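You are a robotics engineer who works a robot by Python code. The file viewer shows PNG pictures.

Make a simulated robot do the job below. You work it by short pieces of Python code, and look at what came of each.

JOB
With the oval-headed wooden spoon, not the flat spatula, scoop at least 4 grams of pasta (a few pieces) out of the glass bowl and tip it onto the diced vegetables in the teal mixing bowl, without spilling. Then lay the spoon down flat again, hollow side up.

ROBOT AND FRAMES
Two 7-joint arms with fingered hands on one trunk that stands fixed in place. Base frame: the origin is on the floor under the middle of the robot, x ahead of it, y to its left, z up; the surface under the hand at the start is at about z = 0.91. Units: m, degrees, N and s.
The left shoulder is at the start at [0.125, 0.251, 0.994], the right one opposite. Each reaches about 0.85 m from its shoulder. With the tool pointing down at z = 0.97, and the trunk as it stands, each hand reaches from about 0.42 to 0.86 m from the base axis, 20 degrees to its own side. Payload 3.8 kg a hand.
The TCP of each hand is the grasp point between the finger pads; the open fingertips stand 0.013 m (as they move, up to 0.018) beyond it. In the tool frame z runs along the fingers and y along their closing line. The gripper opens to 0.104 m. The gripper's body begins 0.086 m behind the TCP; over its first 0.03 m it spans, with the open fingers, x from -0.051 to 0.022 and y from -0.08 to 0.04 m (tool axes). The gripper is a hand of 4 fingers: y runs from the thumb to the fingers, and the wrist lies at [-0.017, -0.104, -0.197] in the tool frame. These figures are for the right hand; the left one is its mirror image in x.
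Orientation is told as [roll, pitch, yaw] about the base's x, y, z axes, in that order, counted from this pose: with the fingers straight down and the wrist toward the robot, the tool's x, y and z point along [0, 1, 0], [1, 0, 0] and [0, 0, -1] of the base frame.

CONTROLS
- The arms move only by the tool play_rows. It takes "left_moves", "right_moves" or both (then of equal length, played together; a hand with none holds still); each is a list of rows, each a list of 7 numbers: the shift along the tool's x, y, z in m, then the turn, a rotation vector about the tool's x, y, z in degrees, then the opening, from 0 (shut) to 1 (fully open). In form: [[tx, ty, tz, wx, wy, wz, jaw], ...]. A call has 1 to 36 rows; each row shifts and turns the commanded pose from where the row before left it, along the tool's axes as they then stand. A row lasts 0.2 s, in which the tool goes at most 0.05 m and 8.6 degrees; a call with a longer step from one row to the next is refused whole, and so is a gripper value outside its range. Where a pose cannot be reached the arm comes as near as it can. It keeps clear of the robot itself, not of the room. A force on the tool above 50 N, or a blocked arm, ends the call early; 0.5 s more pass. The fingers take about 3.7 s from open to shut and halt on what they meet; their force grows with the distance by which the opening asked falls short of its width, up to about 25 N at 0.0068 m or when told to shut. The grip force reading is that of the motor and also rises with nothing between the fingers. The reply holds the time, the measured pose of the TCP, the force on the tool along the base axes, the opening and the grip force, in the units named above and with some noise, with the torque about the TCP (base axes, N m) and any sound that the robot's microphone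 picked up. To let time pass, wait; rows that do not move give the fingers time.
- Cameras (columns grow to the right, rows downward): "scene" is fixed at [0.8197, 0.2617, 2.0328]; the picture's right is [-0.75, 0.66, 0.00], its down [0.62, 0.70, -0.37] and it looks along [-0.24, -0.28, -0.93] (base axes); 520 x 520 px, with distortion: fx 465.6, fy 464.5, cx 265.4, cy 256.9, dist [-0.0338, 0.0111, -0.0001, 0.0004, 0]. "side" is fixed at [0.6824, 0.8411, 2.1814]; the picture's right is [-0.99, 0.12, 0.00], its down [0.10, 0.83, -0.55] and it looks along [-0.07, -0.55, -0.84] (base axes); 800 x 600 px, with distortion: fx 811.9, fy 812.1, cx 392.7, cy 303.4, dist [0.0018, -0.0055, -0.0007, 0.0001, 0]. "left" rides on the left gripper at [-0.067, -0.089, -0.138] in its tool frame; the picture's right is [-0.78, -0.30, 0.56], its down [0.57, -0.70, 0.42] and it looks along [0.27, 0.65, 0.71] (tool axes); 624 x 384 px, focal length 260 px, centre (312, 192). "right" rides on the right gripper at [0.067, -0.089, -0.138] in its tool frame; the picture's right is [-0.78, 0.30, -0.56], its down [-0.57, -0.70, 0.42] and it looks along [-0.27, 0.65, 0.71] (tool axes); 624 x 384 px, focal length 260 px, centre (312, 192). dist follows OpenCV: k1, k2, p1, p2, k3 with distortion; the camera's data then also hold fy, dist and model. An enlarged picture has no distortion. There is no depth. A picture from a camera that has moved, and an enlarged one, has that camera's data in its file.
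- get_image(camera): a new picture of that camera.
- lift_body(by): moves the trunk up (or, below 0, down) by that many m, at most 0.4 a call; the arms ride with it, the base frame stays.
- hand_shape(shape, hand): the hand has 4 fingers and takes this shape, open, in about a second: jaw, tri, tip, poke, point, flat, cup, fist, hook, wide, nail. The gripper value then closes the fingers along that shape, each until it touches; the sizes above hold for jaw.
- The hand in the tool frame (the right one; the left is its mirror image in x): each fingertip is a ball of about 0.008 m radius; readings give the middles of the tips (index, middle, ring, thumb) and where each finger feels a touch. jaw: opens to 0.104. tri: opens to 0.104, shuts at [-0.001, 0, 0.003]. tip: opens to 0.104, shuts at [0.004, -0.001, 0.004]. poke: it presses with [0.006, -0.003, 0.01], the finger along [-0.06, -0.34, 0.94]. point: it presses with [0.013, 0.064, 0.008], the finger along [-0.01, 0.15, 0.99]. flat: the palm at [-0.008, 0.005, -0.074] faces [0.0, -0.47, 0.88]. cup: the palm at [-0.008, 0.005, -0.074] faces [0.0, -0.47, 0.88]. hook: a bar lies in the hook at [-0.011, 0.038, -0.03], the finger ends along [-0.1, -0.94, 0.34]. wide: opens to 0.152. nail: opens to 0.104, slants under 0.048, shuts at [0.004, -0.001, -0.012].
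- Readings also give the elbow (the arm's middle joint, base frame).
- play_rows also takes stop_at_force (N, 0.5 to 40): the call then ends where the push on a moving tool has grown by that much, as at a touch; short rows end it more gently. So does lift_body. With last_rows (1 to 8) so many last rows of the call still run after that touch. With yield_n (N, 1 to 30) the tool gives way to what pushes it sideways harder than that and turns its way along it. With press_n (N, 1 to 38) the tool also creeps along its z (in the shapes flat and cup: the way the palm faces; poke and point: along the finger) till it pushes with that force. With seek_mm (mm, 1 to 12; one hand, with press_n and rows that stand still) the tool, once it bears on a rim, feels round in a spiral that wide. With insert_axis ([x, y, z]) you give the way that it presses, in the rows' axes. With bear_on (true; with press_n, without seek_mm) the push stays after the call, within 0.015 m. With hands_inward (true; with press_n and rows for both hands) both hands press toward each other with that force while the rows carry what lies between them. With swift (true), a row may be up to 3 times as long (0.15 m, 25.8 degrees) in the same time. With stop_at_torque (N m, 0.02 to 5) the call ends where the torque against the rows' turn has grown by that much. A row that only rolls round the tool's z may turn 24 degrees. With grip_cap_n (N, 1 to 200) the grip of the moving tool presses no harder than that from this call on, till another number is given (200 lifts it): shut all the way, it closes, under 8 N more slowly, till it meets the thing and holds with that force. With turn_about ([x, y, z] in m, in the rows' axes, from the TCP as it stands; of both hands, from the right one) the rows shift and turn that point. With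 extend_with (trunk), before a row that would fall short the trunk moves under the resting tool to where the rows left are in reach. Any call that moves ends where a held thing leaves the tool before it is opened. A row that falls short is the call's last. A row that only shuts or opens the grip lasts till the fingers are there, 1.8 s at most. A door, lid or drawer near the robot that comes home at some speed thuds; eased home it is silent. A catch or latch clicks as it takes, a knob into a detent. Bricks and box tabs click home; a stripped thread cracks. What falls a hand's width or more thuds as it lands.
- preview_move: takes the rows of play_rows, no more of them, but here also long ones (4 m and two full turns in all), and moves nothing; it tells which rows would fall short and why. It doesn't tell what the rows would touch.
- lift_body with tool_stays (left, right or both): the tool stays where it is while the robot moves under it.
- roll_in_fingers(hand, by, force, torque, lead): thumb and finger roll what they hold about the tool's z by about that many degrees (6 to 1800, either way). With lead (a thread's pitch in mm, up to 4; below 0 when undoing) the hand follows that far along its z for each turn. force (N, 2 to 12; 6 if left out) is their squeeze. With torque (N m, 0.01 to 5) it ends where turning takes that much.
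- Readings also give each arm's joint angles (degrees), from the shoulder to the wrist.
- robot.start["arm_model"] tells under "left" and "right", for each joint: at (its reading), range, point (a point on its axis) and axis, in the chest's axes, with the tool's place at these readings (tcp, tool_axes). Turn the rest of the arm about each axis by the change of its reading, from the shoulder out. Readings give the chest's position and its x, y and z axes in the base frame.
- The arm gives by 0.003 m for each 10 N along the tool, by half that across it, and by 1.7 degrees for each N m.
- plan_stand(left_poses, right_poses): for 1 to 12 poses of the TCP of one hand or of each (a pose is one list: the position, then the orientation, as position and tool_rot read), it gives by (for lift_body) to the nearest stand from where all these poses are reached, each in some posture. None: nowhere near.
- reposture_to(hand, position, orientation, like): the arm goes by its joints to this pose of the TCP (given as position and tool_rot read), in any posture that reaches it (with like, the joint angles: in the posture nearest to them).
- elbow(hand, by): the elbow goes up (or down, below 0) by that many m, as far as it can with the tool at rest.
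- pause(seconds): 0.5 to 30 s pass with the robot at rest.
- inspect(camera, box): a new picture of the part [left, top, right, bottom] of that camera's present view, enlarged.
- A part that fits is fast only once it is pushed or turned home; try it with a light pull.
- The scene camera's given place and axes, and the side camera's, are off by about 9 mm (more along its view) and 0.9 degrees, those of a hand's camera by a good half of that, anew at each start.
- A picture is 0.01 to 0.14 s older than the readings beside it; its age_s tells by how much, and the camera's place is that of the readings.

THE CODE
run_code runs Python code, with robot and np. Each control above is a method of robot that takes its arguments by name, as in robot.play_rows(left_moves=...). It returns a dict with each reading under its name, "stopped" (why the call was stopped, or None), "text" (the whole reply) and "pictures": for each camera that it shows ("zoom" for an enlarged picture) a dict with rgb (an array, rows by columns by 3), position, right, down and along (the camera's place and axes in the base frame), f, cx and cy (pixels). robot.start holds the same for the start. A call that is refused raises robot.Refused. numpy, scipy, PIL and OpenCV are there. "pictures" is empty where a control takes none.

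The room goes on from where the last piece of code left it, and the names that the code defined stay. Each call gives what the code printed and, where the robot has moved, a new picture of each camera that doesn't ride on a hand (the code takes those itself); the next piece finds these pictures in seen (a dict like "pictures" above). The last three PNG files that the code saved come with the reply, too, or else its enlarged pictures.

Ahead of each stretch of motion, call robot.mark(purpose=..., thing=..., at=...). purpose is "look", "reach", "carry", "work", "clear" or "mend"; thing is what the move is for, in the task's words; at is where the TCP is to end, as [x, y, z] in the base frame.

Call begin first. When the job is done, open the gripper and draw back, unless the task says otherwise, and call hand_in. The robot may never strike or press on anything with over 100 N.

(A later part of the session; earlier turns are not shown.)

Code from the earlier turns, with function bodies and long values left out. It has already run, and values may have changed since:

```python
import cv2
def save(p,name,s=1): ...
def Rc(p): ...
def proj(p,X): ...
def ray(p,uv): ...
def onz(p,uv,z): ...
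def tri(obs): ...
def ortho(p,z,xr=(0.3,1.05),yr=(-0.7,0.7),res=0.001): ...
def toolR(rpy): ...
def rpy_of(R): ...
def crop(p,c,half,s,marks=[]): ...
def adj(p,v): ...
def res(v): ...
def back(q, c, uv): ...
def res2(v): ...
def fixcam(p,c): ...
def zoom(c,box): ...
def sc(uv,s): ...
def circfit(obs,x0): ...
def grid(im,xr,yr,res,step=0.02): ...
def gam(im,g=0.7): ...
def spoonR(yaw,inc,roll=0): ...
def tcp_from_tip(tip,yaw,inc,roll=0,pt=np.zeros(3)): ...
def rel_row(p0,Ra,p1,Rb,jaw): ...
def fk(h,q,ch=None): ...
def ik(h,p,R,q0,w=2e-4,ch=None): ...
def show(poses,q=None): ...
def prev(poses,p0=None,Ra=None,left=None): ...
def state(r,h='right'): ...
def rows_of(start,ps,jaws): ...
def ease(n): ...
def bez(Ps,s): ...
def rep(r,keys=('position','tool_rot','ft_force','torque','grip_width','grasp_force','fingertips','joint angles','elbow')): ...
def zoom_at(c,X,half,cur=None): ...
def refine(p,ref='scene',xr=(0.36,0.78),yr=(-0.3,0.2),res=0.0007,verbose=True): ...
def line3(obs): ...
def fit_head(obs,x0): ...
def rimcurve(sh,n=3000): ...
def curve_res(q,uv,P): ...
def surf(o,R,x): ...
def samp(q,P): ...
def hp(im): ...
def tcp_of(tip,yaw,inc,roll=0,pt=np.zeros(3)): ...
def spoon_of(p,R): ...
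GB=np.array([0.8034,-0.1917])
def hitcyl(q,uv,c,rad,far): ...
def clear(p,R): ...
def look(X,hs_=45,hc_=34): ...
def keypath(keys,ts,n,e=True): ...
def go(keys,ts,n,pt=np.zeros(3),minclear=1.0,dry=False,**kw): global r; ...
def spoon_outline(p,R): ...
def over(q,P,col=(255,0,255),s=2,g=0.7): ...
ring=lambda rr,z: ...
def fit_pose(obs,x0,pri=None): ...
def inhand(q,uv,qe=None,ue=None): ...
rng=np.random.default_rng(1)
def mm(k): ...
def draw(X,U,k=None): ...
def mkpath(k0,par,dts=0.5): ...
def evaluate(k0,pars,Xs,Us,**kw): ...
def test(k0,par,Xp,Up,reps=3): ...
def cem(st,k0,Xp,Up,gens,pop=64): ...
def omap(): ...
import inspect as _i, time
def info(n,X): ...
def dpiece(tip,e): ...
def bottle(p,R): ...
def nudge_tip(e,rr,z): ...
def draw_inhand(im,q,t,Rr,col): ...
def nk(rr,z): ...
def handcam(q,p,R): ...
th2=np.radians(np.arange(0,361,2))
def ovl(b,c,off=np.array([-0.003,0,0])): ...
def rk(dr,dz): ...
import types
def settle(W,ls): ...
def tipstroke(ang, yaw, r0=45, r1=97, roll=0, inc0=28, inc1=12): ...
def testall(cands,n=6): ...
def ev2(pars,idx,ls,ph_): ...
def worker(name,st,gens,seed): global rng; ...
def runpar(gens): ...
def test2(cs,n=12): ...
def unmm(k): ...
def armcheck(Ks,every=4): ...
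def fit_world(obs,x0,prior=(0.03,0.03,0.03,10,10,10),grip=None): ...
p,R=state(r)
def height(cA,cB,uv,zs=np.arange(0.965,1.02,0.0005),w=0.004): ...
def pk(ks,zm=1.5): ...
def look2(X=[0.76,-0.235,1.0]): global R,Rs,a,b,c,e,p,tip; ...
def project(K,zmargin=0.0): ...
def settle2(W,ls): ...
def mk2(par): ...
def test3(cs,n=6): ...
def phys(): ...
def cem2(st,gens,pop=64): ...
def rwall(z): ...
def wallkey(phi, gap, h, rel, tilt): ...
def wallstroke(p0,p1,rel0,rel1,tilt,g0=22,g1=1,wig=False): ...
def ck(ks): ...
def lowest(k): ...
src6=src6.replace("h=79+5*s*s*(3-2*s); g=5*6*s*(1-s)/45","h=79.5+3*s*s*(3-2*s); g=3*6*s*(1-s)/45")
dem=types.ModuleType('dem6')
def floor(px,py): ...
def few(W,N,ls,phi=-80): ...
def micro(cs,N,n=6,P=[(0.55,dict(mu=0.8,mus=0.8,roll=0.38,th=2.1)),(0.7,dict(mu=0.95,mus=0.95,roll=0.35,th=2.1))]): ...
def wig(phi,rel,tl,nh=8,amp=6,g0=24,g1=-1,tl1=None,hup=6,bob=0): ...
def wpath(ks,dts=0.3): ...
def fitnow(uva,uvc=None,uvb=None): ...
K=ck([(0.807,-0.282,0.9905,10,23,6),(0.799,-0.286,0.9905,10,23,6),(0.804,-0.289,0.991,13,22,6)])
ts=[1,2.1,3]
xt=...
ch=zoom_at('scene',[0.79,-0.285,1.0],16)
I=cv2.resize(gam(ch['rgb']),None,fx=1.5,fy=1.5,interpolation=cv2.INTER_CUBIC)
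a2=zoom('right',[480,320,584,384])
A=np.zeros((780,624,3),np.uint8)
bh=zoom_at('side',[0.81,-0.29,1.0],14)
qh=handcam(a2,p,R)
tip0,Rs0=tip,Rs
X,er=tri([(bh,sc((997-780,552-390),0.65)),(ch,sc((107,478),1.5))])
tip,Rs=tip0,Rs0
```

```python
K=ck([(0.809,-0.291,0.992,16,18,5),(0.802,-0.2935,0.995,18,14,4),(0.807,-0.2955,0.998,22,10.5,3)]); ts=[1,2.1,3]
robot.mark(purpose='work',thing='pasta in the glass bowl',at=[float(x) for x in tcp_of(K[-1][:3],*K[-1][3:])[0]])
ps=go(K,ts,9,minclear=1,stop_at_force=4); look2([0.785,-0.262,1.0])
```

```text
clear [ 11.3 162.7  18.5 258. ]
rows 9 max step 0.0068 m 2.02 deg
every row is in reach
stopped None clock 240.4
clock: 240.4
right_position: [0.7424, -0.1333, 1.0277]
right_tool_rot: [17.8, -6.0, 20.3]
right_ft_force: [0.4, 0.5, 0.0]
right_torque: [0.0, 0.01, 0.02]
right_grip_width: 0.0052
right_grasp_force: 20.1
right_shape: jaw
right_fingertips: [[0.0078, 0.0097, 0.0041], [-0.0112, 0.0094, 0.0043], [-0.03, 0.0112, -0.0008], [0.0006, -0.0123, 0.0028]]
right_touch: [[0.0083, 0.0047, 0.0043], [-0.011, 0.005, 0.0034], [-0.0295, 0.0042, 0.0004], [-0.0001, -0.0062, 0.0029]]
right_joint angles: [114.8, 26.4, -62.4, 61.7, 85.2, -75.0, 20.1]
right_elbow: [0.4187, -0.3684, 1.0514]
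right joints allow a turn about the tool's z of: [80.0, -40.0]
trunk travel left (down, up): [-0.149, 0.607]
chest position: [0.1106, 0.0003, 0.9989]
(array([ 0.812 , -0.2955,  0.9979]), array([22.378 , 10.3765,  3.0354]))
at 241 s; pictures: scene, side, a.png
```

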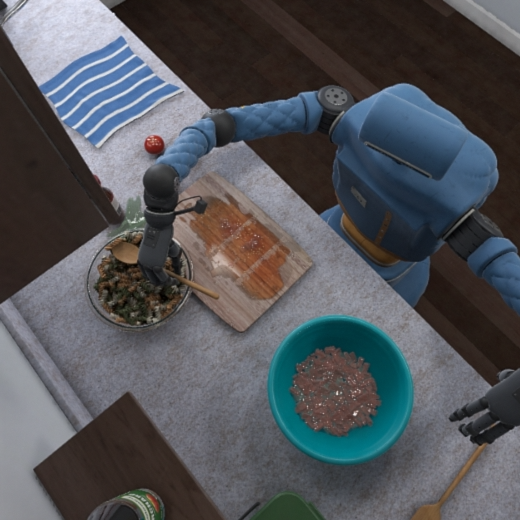

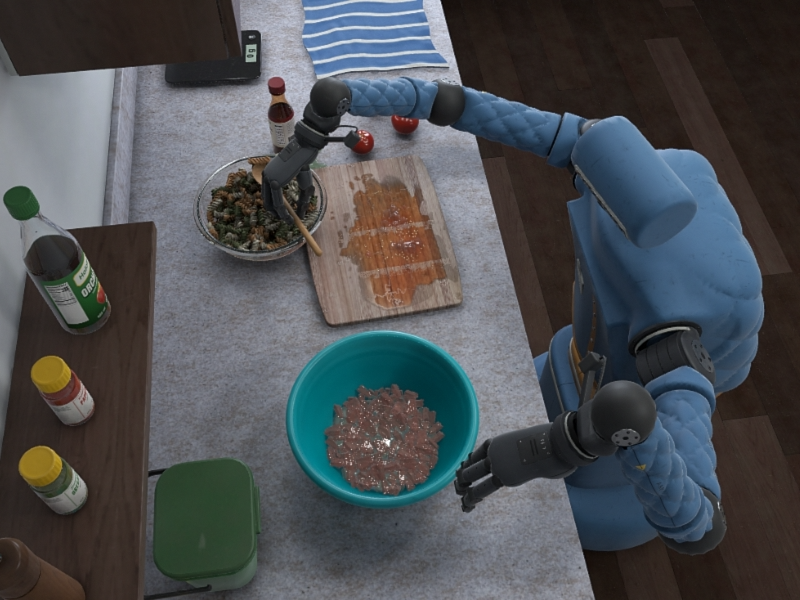

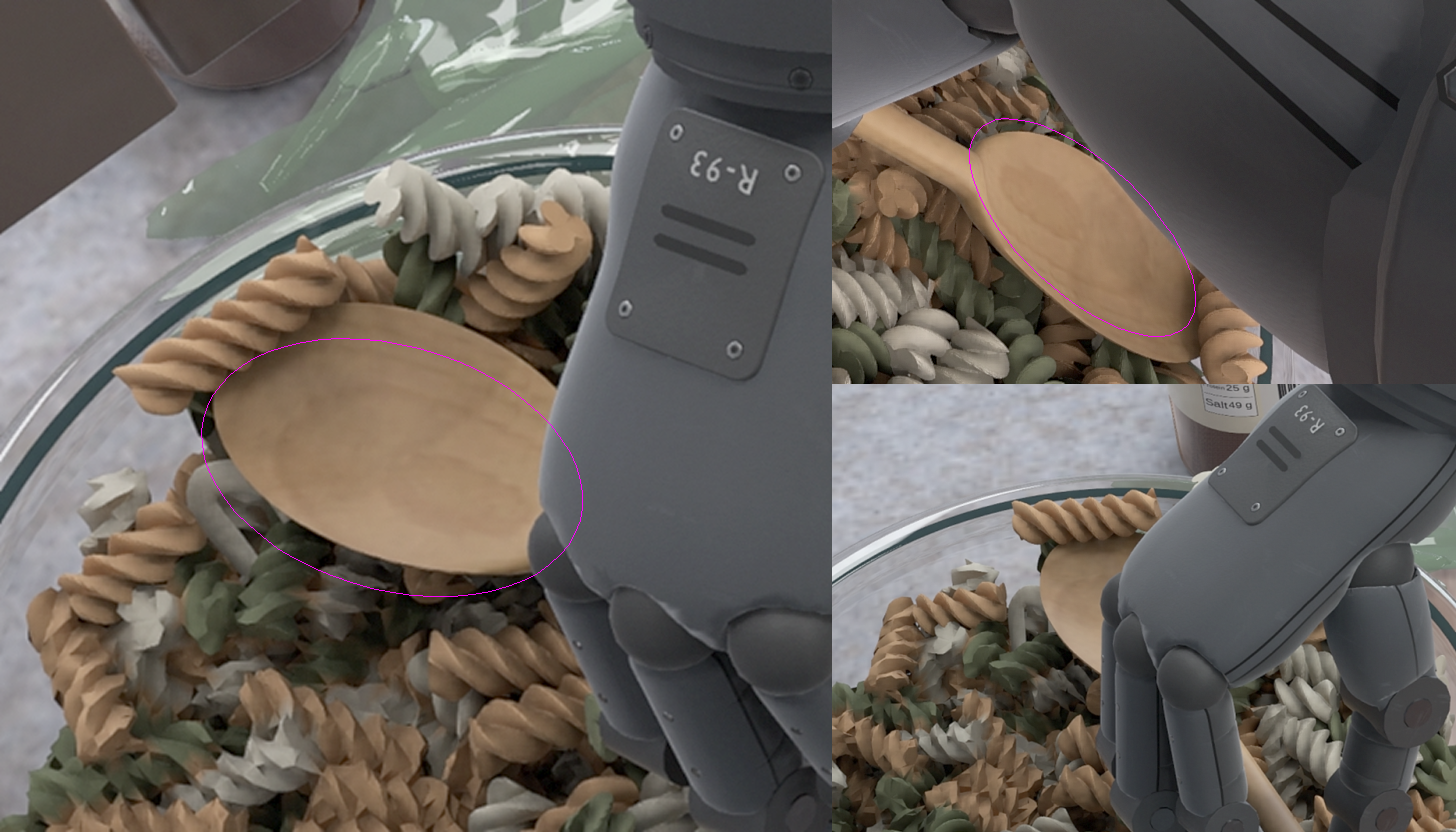

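```python
xt=fitnow([(1020,131),(1060,139),(1095,162),(1195,359),(1165,362),(1125,346),(1085,319),(1040,281),(1005,244)],[(214,410),(228,455),(270,505),(330,541),(400,565),(480,574),(360,303),(420,311),(490,340),(545,380)],[(1040,585),(1047,555),(1046,618),(1065,648),(1090,666)])
Xh=[0.803,-0.29,1.005]; ch=zoom_at('scene',Xh,16); bh=zoom_at('side',Xh,16); a2=zoom('right',[480,320,584,384])
I=cv2.resize(gam(ch['rgb']),None,fx=2,fy=2,interpolation=cv2.INTER_CUBIC)
for rr,z,col in[(0.1145,1.009,(255,0,0))]:
    u=proj(ch,np.c_[GB[0]+rr*np.cos(th2),GB[1]+rr*np.sin(th2),th2*0+z]); cv2.polylines(I,[np.round((u+0.5)*2).astype(np.int32)],False,col,1)
A=np.zeros((1040,800,3),np.uint8); A[:384,:624]=gam(a2['rgb']); A[400:1000]=gam(bh['rgb']); save(np.hstack([I,A]),'c.png')
```

```text
true [ 0.8037 -0.2989  1.0012 19.8306  9.2613  1.5203] 1.6 lowest [ 0.7988 -0.2846  0.9936]
Traceback (most recent call last):
  File "code144", line 6, in <module>
    A=np.zeros((1040,800,3),np.uint8); A[:384,:624]=gam(a2['rgb']); A[400:1000]=gam(bh['rgb']); save(np.hstack([I,A]),'c.png')
                                                                    ~^^^^^^^^^^
ValueError: could not broadcast input array from shape (602,800,3) into shape (600,800,3)
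at 244 s; pictures: 433_zoom.png, 434_zoom.png, 435_zoom.png
```

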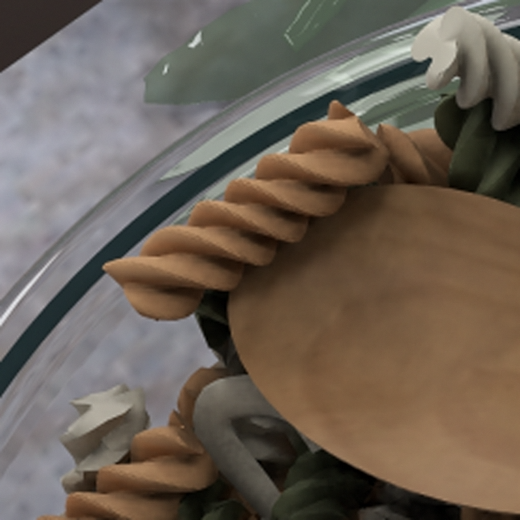

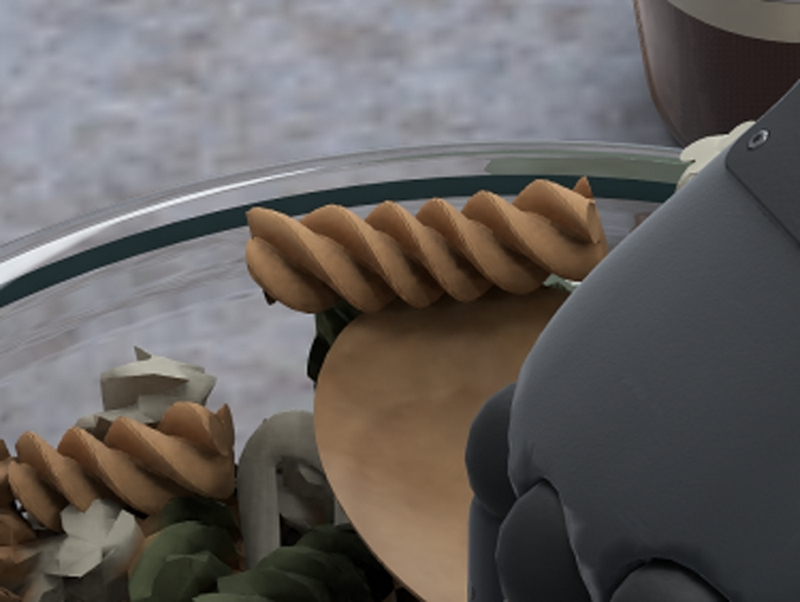

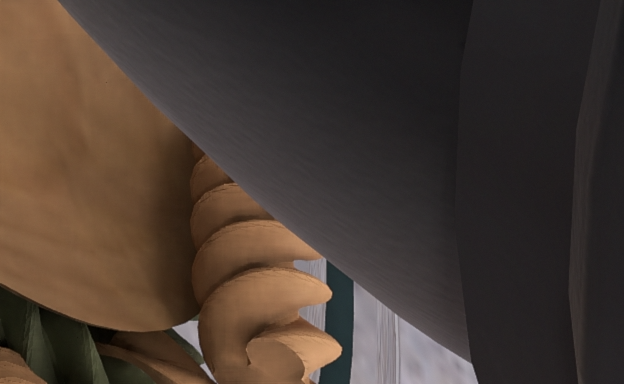

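```python
qh=handcam(a2,p,R); qh['position']=qh['position']-[0.002,0,0]; tip0,Rs0=tip,Rs; tip,Rs=xt[:3],spoonR(*xt[3:])
for n,o in [('far spike',[(bh,(247,209)),(ch,(103,267))]),('near spike',[(bh,(586,177)),(ch,(334,101))]),('near spike3',[(bh,(586,177)),(ch,(334,101)),(qh,(342,351))]),('centre',[(bh,(428,250)),(ch,(250,215))])]:
    X,er=tri(o); info(n+str(er),X)
print(height(ch,bh,[250,215],zs=np.arange(0.985,1.03,0.0005)))
tip,Rs=tip0,Rs0
```

```text
far spike[0.1, 0.1] [ 0.8232 -0.3049  1.0114] r=115.0 spoon [ 16.7 -10.6  11.6]
near spike[0.2, 0.2] [ 0.7808 -0.3049  1.0114] r=115.5 spoon [-23.3   3.7  10.4]
near spike3[1.4, 1.5, 0.9] [ 0.7811 -0.2989  1.0191] r=109.5 spoon [-20.8  10.4  17. ]
centre[0.0, 0.0] [ 0.8014 -0.3006  1.0056] r=108.9 spoon [-2.6 -0.1  4.6]
(0.9508841037750244, array([ 0.8016, -0.2974,  1.0115]))
at 244 s; pictures: none, as the robot has not moved
```

```python
K=ck([(0.8085,-0.2995,0.9965,23,7.8,3)]); ts=[1]
robot.mark(purpose='work',thing='pasta in the glass bowl',at=[float(x) for x in tcp_of(K[-1][:3],*K[-1][3:])[0]])
ps=go(K,ts,4,minclear=1,stop_at_force=3); look2([0.785,-0.262,1.0])
```

```text
clear [  6.7 164.1  15.4 260.5]
rows 4 max step 0.0032 m 0.79 deg
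every row is in reach
stopped None clock 245.4
clock: 245.4
right_position: [0.7382, -0.1372, 1.0182]
right_tool_rot: [14.9, -6.0, 21.1]
right_ft_force: [-0.4, 0.6, -0.7]
right_torque: [-0.01, 0.02, 0.01]
right_grip_width: 0.0052
right_grasp_force: 19.8
right_shape: jaw
right_fingertips: [[0.0078, 0.0097, 0.0041], [-0.0112, 0.0113, 0.0041], [-0.03, 0.0112, -0.0008], [0.0006, -0.0123, 0.0028]]
right_touch: [[0.008, 0.0049, 0.0043], [-0.0106, 0.0044, 0.0025], [-0.0299, 0.0051, 0.0006], [0.0001, -0.0067, 0.0035]]
right_joint angles: [114.2, 27.7, -63.2, 65.1, 83.7, -75.1, 20.4]
right_elbow: [0.4168, -0.3784, 1.048]
right joints allow a turn about the tool's z of: [80.0, -40.0]
trunk travel left (down, up): [-0.149, 0.607]
chest position: [0.1105, 0.0005, 0.9989]
(array([ 0.8097, -0.2999,  0.9973]), array([22.8596,  7.4941,  2.9376]))
at 246 s; pictures: scene, side, a.png
```

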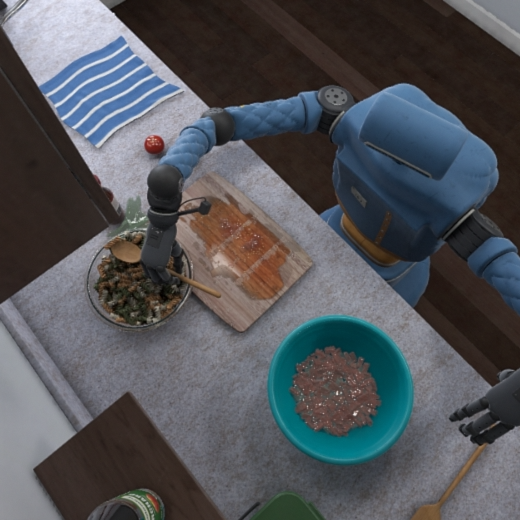

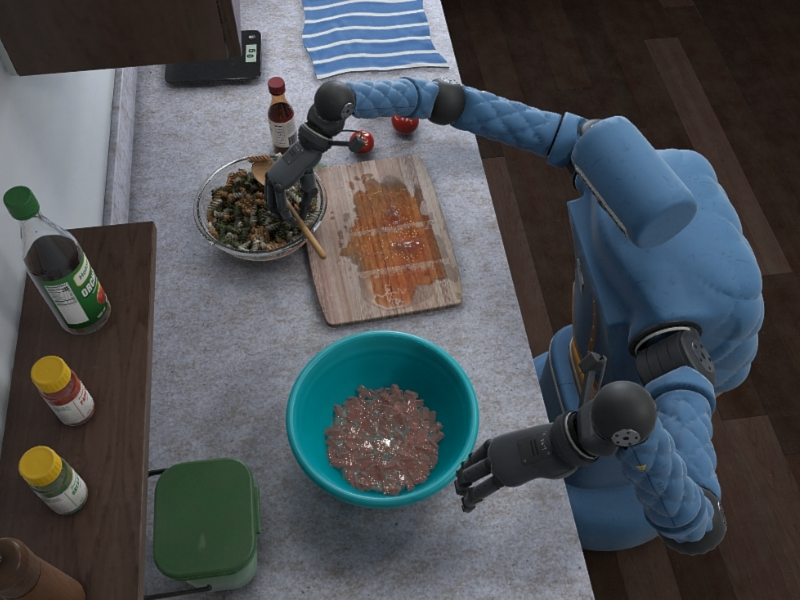

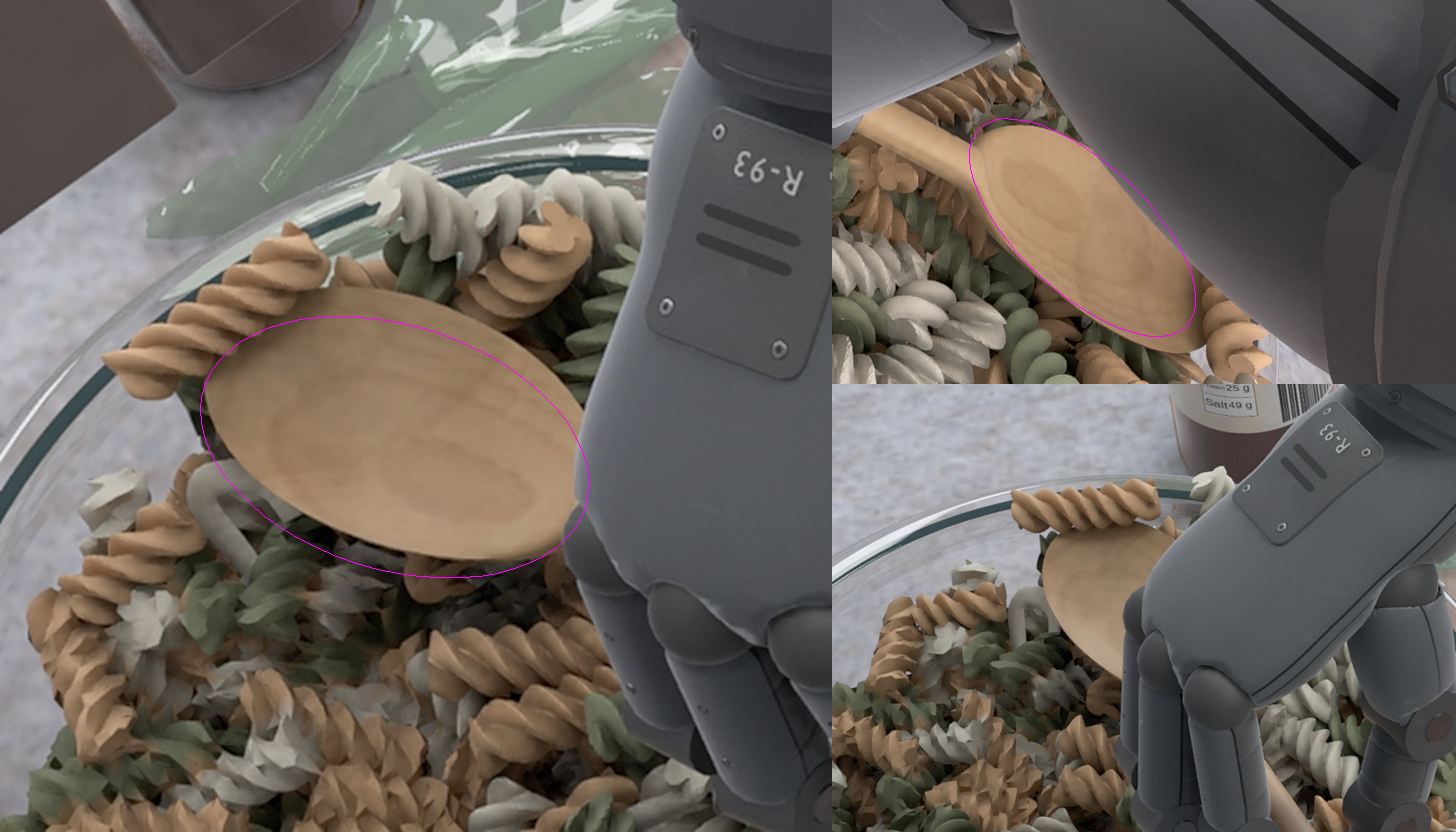

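```python
Xh=[0.797,-0.282,1.005]; ch=zoom_at('scene',Xh,18); bh=zoom_at('side',Xh,18)
A=np.zeros((780,1580,3),np.uint8); A[:,:780]=cv2.resize(gam(ch['rgb']),(780,780),interpolation=cv2.INTER_CUBIC); A[:600,780:]=gam(bh['rgb'])[:600,:800]; save(A,'c.png')
xt=fitnow([(1020,125),(1060,133),(1095,156),(1197,348),(1168,352),(1125,339),(1085,314),(1040,276),(1005,238)],[(204,395),(218,440),(260,490),(320,526),(390,550),(480,559),(350,287),(420,297),(490,325),(545,368)],[(1043,570),(1050,540),(1050,603),(1070,635),(1100,662)])
```

```text
true [ 0.8037 -0.3024  1.0018 21.7492  5.9897  2.7282] 2.6 lowest [ 0.7964 -0.2829  0.9933]
at 249 s; pictures: c.png
```

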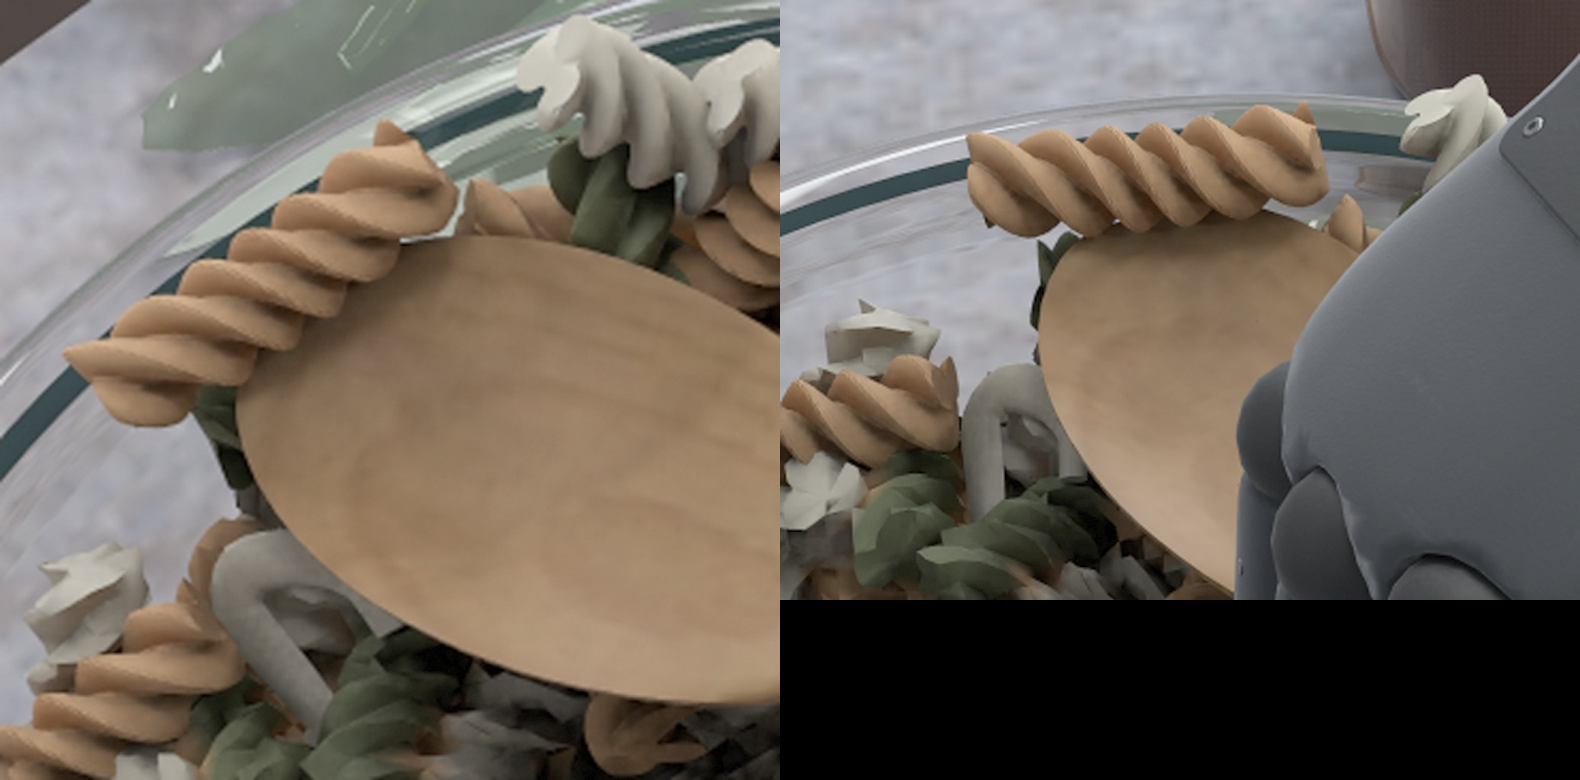

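```python
B_=lambda u:np.array(u,float)-[780,0]
obs=[(ch,sc([(237,410),(248,470),(290,540),(350,593),(420,635),(500,666),(590,690),(690,702),(420,241),(480,236),(560,244),(640,266),(720,301),(775,333)],1.5)),(bh,B_([(1080,240),(1052,275),(1039,330),(1047,385),(1075,450),(1120,510),(1175,558),(1230,592),(1275,211),(1315,227),(1355,250)]))]
x2,er=fit_world(obs,xt,prior=(0.03,0.03,0.03,1,1,2)); print(x2,er); tip0,Rs0=tip,Rs; tip,Rs=x2[:3],spoonR(*x2[3:])
for n,ub,uc in [('far spike',(967,134),(63,353)),('near spike',(1304,101),(385,119)),('near low',(1329,190),(459,190)),('centre',(1148,173),(268,283))]:
    X,er=tri([(bh,B_(ub)),(ch,sc(uc,1.5))]); info(n+str(er),X)
tip,Rs=tip0,Rs0
for n,uv in [('sq',(240,600)),('3',(130,690)),('fixg',(370,720)),('fixw',(85,590))]: s_,X=height(ch,bh,sc(uv,1.5)); print(n,round(s_,2),X)
```

```text
[ 0.8045 -0.3021  1.0021 22.1046  6.0045  1.2293] 1.4345189122239164
far spike[0.0, 0.0] [ 0.8234 -0.308   1.0132] r=118.0 spoon [ 15.5 -11.3  12.1]
near spike[0.0, 0.0] [ 0.7811 -0.3081  1.0134] r=118.6 spoon [-23.8   4.4  11.4]
near low[0.1, 0.1] [ 0.7794 -0.3002  1.0054] r=111.1 spoon [-22.5  11.5   2.6]
centre[0.1, 0.1] [ 0.8016 -0.3029  1.0085] r=111.2 spoon [-2.8  0.9  6.4]
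sq 0.62 [ 0.8253 -0.2776  1.001 ]
3 0.92 [ 0.8403 -0.2783  0.998 ]
fixg 0.91 [ 0.8226 -0.2625  0.9895]
fixw 0.94 [ 0.8374 -0.291   0.9985]
at 249 s; pictures: none, as the robot has not moved
```

```python
src7=src6.replace("RAD=F(6.0)","RAD=F(6.3)").replace("r-118,p[2]-105.5","r-120.3,p[2]-103.5").replace("rw+2.2-113.6","rw+2.2-116.8").replace("h=79.5+3*s*s*(3-2*s); g=3*6*s*(1-s)/45","h=79+1*s*s*(3-2*s); g=1*6*s*(1-s)/45")
HPS=dem.HPS; dem=types.ModuleType('dem7'); exec(src7,dem.__dict__); dem.HPS=HPS
def rwall(z): return 116.8+(np.minimum(z,106)-105.5)*0.436
NH=11
def wkeys(v,phi=-90):
    rel,amp,drift,bob=v[:4]; s=np.linspace(0,1,NH); kn=np.linspace(0,1,4)
    g=np.interp(s,kn,v[4:8]); h=np.maximum(np.interp(s,kn,v[8:12]),-2); t=np.clip(np.interp(s,kn,v[12:16]),5,75); rel=np.clip(rel,-15,88)
    ks=[(phi-drift/2,58,1,rel,max(t[0],25))]+[(phi+drift*(s[i]-0.5)+amp*(-1)**i,max(g[i],-2),h[i]+max(bob,0)*(i%2),rel,t[i]) for i in range(NH)]
    return ks+[(phi+drift/2,max(v[16],-2),np.clip(v[17],0,18),rel,5),(phi+drift/2,16,26,rel,1)]
def cem3(st,gens,pop=96,rep=2):
    for g in range(gens):
        ls=[0.5,0.6,0.7][len(st['h'])%3]; pars=st['m']+st['s']*rng.normal(size=(pop,len(st['m']))); X0,U0_=few(pop*rep,6,ls,-90)
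        tr=[wpath(wkeys(v),0.22) for v in pars]; X,U,s_=dem.sim(X0,U0_,[t[0] for t in tr for _ in range(rep)],tr[0][1]+0.15,ls=ls,**phys())
        on=((X[...,2]>132)&(X[...,2]<200)).sum(1).reshape(pop,rep).mean(1); rk=(((np.hypot(X[...,0],X[...,1])>114)&(X[...,2]>107)&(X[...,2]<132)).sum(1)+s_.sum(1)).reshape(pop,rep).mean(1)
        scv=on-4*rk-np.maximum(dem.PK[1].reshape(pop,rep).mean(1)-50,0)/50-np.maximum(dem.PK[0].reshape(pop,rep).mean(1)-16,0)/10
        el=np.argsort(-scv)[:20]; st['s']=0.8*st['s']+0.2*np.sqrt(((pars[el]-st['m'])**2).mean(0)); st['m']=0.2*st['m']+0.8*pars[el].mean(0); st['h'].append((round(float(on.mean()),1),round(float(rk.mean()),2)))
cem2_old=cem2; cem2=cem3
sg=np.array([15,2.5,10,3, 6,5,4,3, 2,3,4,4, 10,10,10,10, 3,5.])
ST={'w0':dict(m=np.array([15,4,0,0, 28,15,5,0, 1,1,1,4, 32,32,30,22, 0,14.]),s=sg.copy(),h=[]),'w70':dict(m=np.array([70,4,0,0, 28,15,5,0, 1,1,1,4, 50,50,45,30, 0,14.]),s=sg.copy(),h=[])}
t0=time.time(); runpar(22); print(time.time()-t0)
for k in ST: print(k,ST[k]['m'].round(1).tolist())
```

```text
w0 [(0.8, 0.01), (1.2, 0.11), (1.6, 0.12), (0.8, 0.03), (1.4, 0.06), (1.3, 0.19), (1.1, 0.03), (1.6, 0.05), (1.9, 0.05), (1.3, 0.02), (1.5, 0.04), (2.1, 0.04), (1.3, 0.02), (1.7, 0.03), (1.6, 0.06), (1.3, 0.01), (1.8, 0.04), (2.0, 0.05), (1.4, 0.02), (1.5, 0.08), (2.2, 0.04), (1.3, 0.01)]
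w70 [(0.7, 0.01), (1.2, 0.04), (1.3, 0.19), (1.1, 0.01), (1.2, 0.07), (1.5, 0.18), (1.2, 0.02), (1.5, 0.03), (1.8, 0.17), (1.1, 0.03), (1.6, 0.01), (1.9, 0.09), (0.9, 0.04), (1.7, 0.02), (1.6, 0.09), (1.1, 0.02), (1.8, 0.0), (1.7, 0.07), (1.2, 0.02), (1.8, 0.03), (1.8, 0.06), (1.2, 0.01)]
307.6304066181183
w0 [8.3, 2.5, -1.7, -2.4, 46.4, 3.2, -4.1, -1.4, -0.8, 0.2, -5.3, 6.7, 26.1, 12.5, 16.9, 17.0, -1.5, 18.7]
w70 [78.7, 0.5, 10.8, -1.1, 34.2, 18.5, 0.6, 0.5, 0.5, -1.6, -2.5, -0.1, 44.9, 44.7, 19.7, 11.2, 7.9, 15.6]
at 249 s; pictures: none, as the robot has not moved
```

```python
xw=np.r_[x2[:3]+[0.002,0,-0.002],21.9,6.7,2.2]; T_R=R.T@spoonR(*xw[3:]); T_tip=R.T@(xw[:3]-p); print(T_tip)
K=ck([(0.805,-0.288,1.002,17,7.5,2),(0.805,-0.262,1.002,9,10,2)]); ts=[1,2.2]
robot.mark(purpose='work',thing='pasta in the glass bowl',at=[float(x) for x in tcp_of(K[-1][:3],*K[-1][3:])[0]])
ps=go(K,ts,10,minclear=1); look2([0.785,-0.262,1.0])
```

```text
[-0.1772  0.0025 -0.028 ]
clear [  5.6 136.    8.1 231.5]
rows 10 max step 0.0085 m 1.77 deg
every row is in reach
stopped None clock 251.5
clock: 251.5
right_position: [0.7778, -0.0862, 1.032]
right_tool_rot: [18.1, -6.0, 8.1]
right_ft_force: [0.1, 0.6, -1.2]
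right_torque: [0.04, 0.01, 0.01]
right_grip_width: 0.0052
right_grasp_force: 20.1
right_shape: jaw
right_fingertips: [[0.0078, 0.0097, 0.0041], [-0.0105, 0.0099, 0.0038], [-0.03, 0.0112, 0.0009], [0.0006, -0.0123, 0.0028]]
right_touch: [[0.0086, 0.0046, 0.0039], [-0.0112, 0.0055, 0.0023], [-0.0293, 0.0039, -0.0005], [0.0006, -0.0065, 0.0031]]
right_joint angles: [117.5, 16.7, -66.0, 53.5, 75.5, -72.2, 33.5]
right_elbow: [0.4324, -0.3174, 1.0668]
right joints allow a turn about the tool's z of: [50.0, -40.0]
trunk travel left (down, up): [-0.149, 0.607]
chest position: [0.1107, 0.0006, 0.9989]
(array([ 0.8081, -0.2608,  1.004 ]), array([9.2424, 9.882 , 2.2545]))
at 252 s; pictures: scene, side, a.png
```

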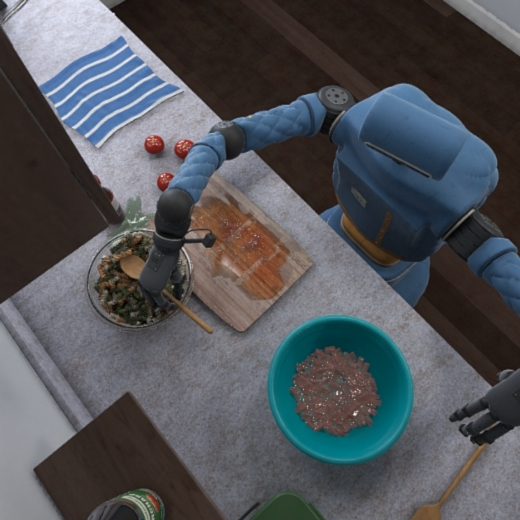

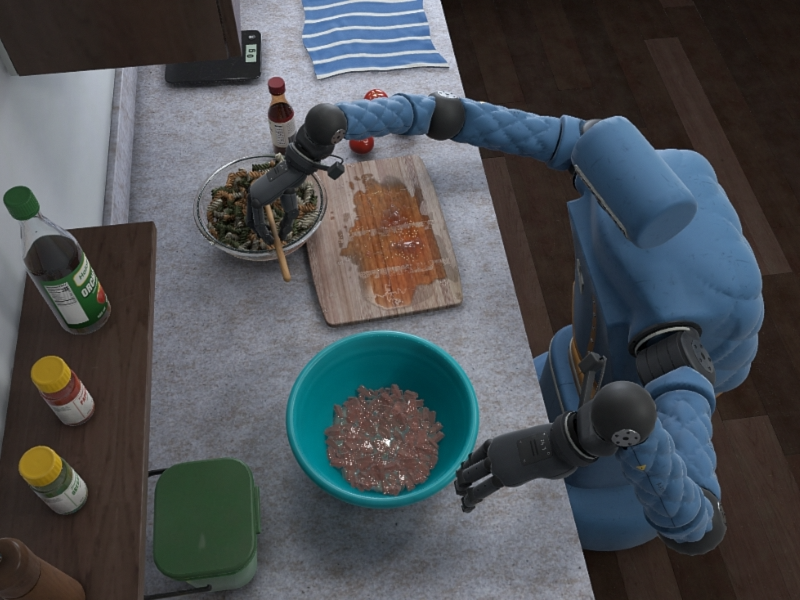

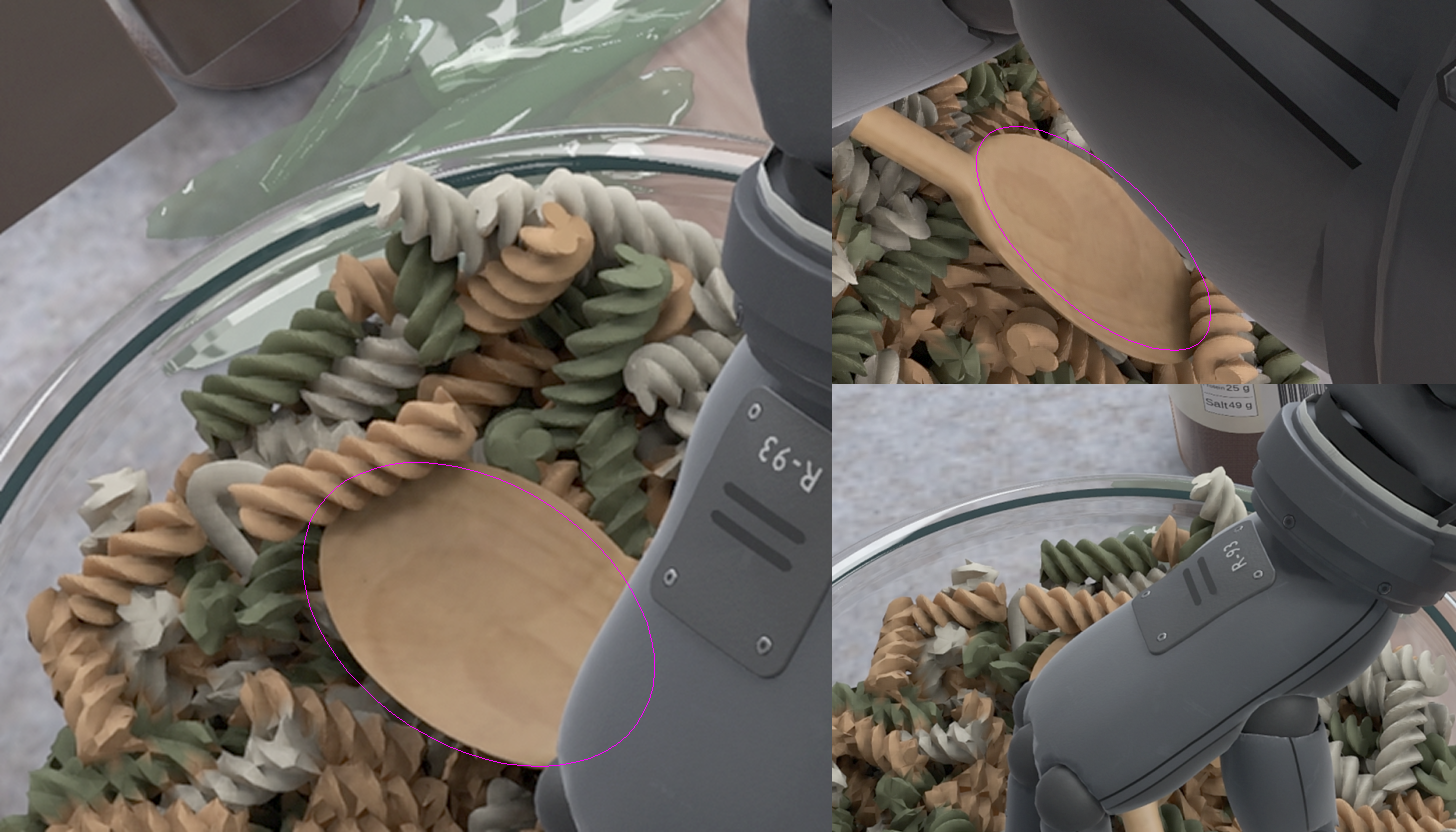

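```python
K=ck([(0.803,-0.264,0.992,8,16,2),(0.799,-0.273,0.989,8,17,2),(0.796,-0.285,0.989,10,16.5,2)]); ts=[1,1.8,2.8]
robot.mark(purpose='work',thing='pasta in the glass bowl',at=[float(x) for x in tcp_of(K[-1][:3],*K[-1][3:])[0]])
ps=go(K,ts,10,minclear=1,stop_at_force=4); look2([0.785,-0.262,1.0])
```

```text
clear [ 19.4 137.7  11.2 231.7]
rows 10 max step 0.0051 m 1.92 deg
every row is in reach
stopped None clock 254.2
clock: 254.2
right_position: [0.765, -0.1161, 1.0351]
right_tool_rot: [25.1, -5.6, 8.1]
right_ft_force: [-0.1, 1.4, 0.6]
right_torque: [-0.02, 0.0, 0.03]
right_grip_width: 0.0044
right_grasp_force: 20.1
right_shape: jaw
right_fingertips: [[0.0078, 0.0097, 0.0041], [-0.0107, 0.0112, 0.0047], [-0.0299, 0.0102, 0.0003], [0.0006, -0.0123, 0.0028]]
right_touch: [[0.0081, 0.0052, 0.0035], [-0.0109, 0.0052, 0.0035], [-0.0296, 0.004, -0.0008], [-0.0009, -0.0056, 0.002]]
right_joint angles: [115.0, 23.8, -63.2, 59.4, 80.7, -71.3, 34.3]
right_elbow: [0.4256, -0.3597, 1.0567]
right joints allow a turn about the tool's z of: [60.0, -50.0]
trunk travel left (down, up): [-0.149, 0.607]
chest position: [0.1101, 0.0015, 0.9986]
(array([ 0.7965, -0.2857,  0.9858]), array([ 9.8982, 16.8541,  2.0278]))
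at 254 s; pictures: scene, side, a.png
```

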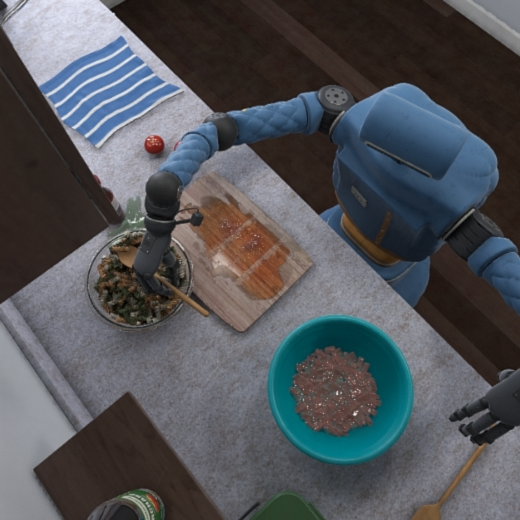

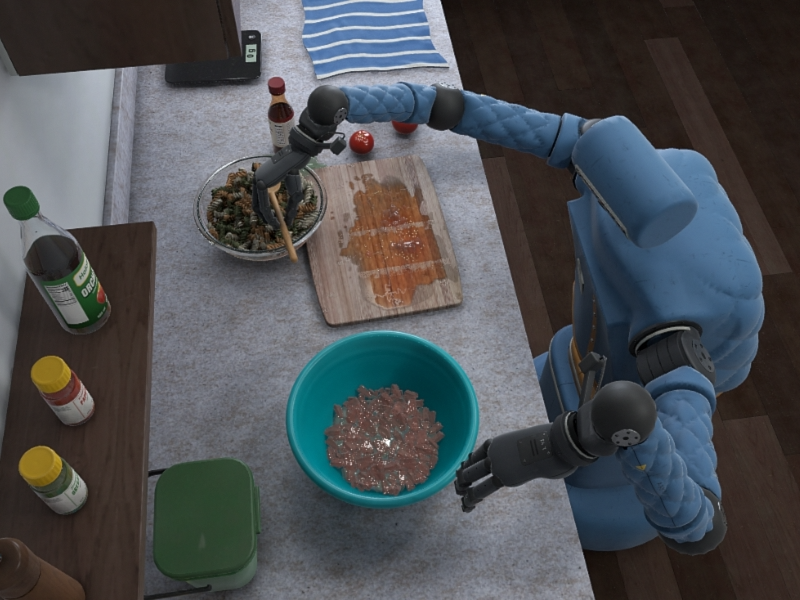

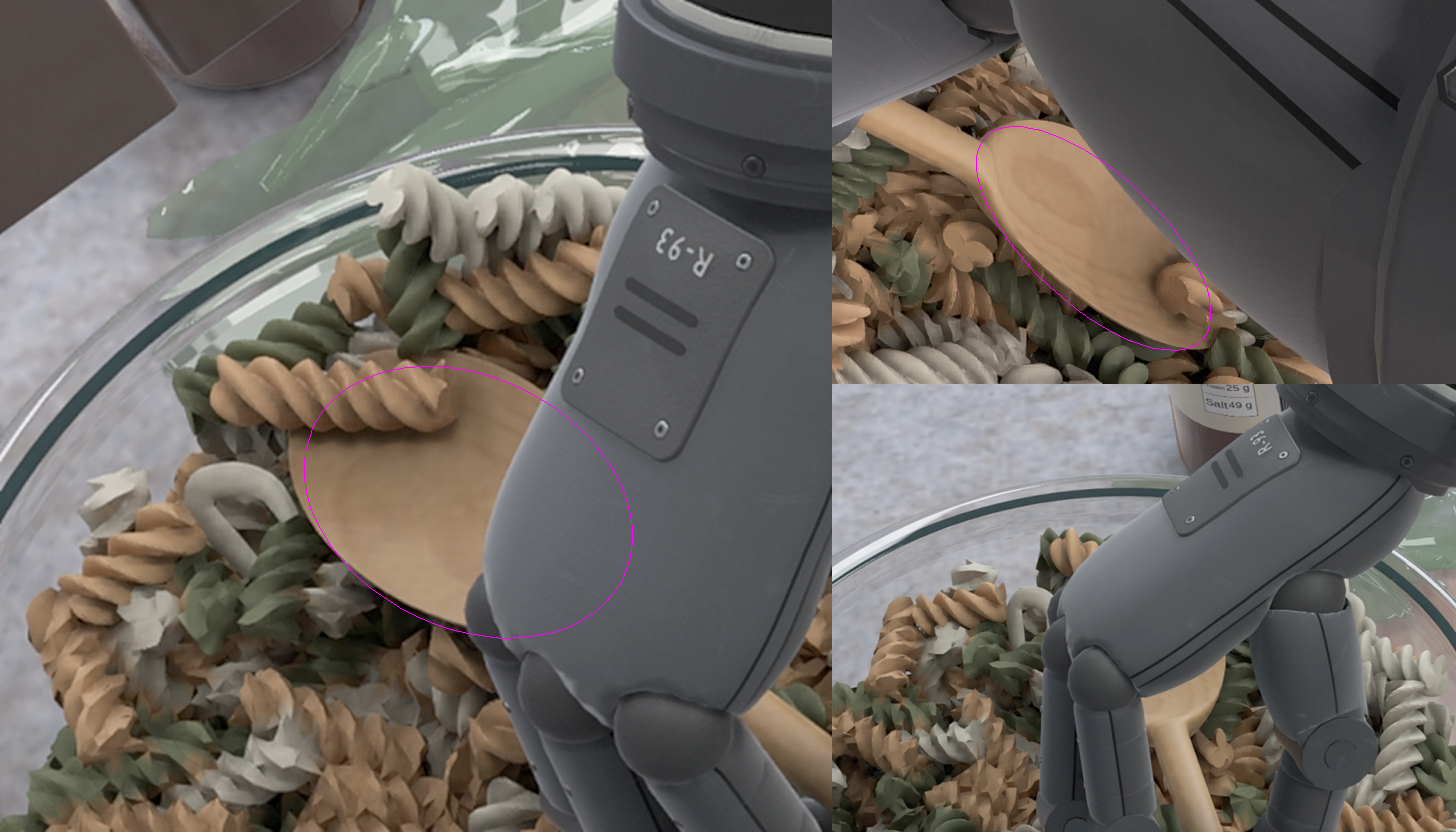

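```python
xt=fitnow([(1020,121),(1055,123),(1078,131),(1197,346),(1170,346),(1130,331),(1085,301),(1045,268),(1010,228)],[(289,455),(298,505),(335,557),(390,596),(450,621),(420,346),(480,358),(540,388)],[(1224,665),(1217,690),(1195,712)])
def closeup(Xh,half=16):
    global ch,bh,a2
    ch=zoom_at('scene',Xh,half); bh=zoom_at('side',Xh,half); a2=zoom('right',[464,310,584,384])
    A=np.zeros((780,1404,3),np.uint8); A[:,:780]=cv2.resize(gam(ch['rgb']),(780,780),interpolation=cv2.INTER_CUBIC); A[:384,780:]=gam(a2['rgb'])[:384,:624]; A[390:,780:1300]=cv2.resize(gam(bh['rgb'])[:600],(520,390),interpolation=cv2.INTER_AREA); save(A,'c.png')
closeup([0.787,-0.282,0.995])
```

```text
true [ 0.7948 -0.2876  0.9921  9.8518 14.5172  3.2269] 1.3 lowest [ 0.7883 -0.2791  0.9854]
at 258 s; pictures: c.png
```

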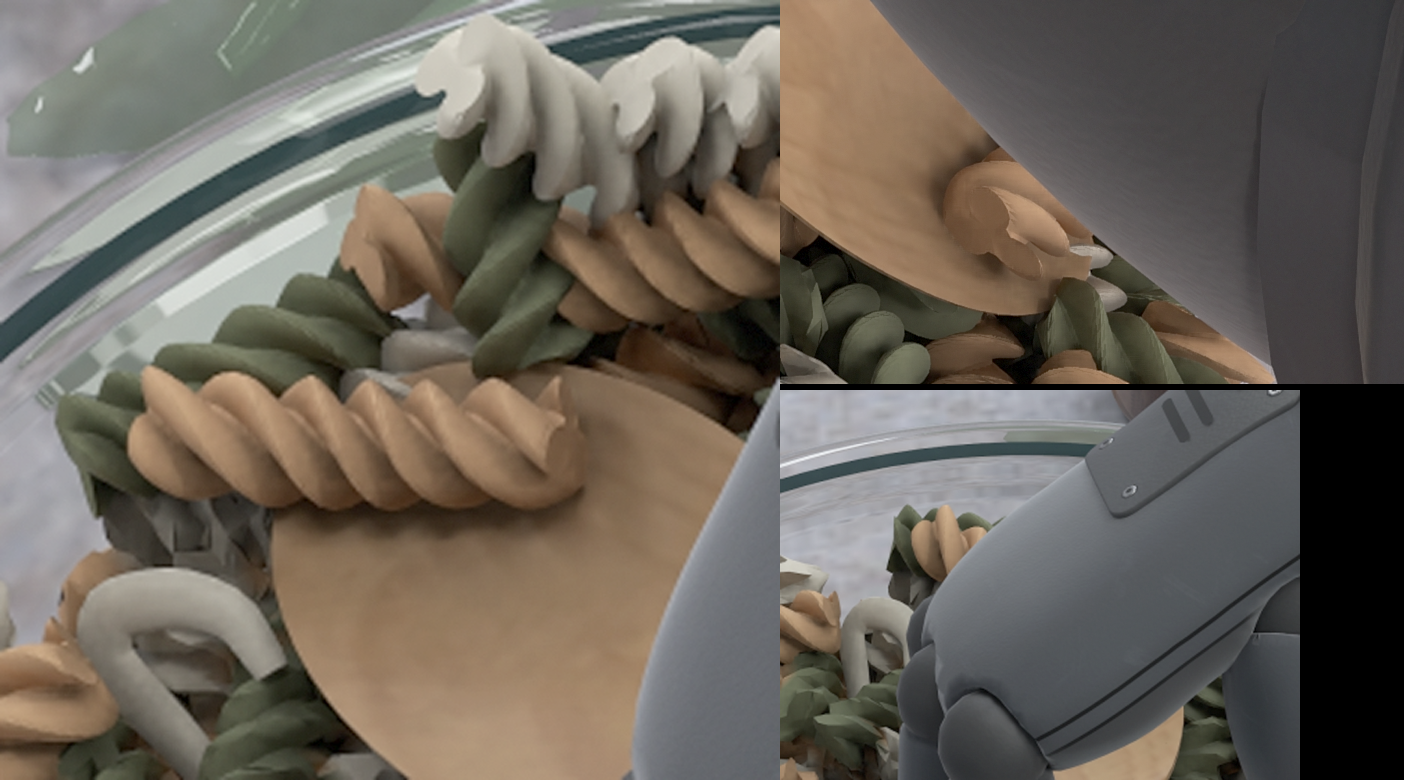

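```python
K=ck([(0.803,-0.287,0.987,11.5,17.5,2),(0.787,-0.289,0.987,8,18,2),(0.802,-0.292,0.987,12,18,2),(0.791,-0.294,0.987,10,18,2)]); ts=[0.7,1.7,2.7,3.5]
robot.mark(purpose='work',thing='pasta in the glass bowl',at=[float(x) for x in tcp_of(K[-1][:3],*K[-1][3:])[0]])
ps=go(K,ts,14,minclear=1,stop_at_force=4); look2([0.785,-0.262,1.0])
```

```text
clear [ 19.5 163.7  26.4 254.5]
rows 14 max step 0.0025 m 1.76 deg
every row is in reach
stopped None clock 261.1
clock: 261.1
right_position: [0.7621, -0.1251, 1.0416]
right_tool_rot: [25.9, -5.1, 8.2]
right_ft_force: [0.1, 0.9, -0.1]
right_torque: [0.02, -0.04, 0.14]
right_grip_width: 0.0048
right_grasp_force: 20.4
right_shape: jaw
right_fingertips: [[0.0078, 0.0097, 0.0041], [-0.0107, 0.0104, 0.0044], [-0.0301, 0.0114, 0.0007], [0.0006, -0.0123, 0.0028]]
right_touch: [[0.0077, 0.0046, 0.0041], [-0.0115, 0.0053, 0.0017], [-0.0302, 0.0055, -0.0014], [0.0002, -0.0062, 0.003]]
right_joint angles: [114.8, 24.9, -61.8, 59.5, 81.6, -72.3, 33.5]
right_elbow: [0.4214, -0.3625, 1.0547]
right joints allow a turn about the tool's z of: [60.0, -50.0]
trunk travel left (down, up): [-0.149, 0.607]
chest position: [0.1101, 0.0015, 0.9986]
(array([ 0.7936, -0.2939,  0.9898]), array([ 9.9251, 17.6656,  1.5301]))
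at 261 s; pictures: scene, side, a.png
```

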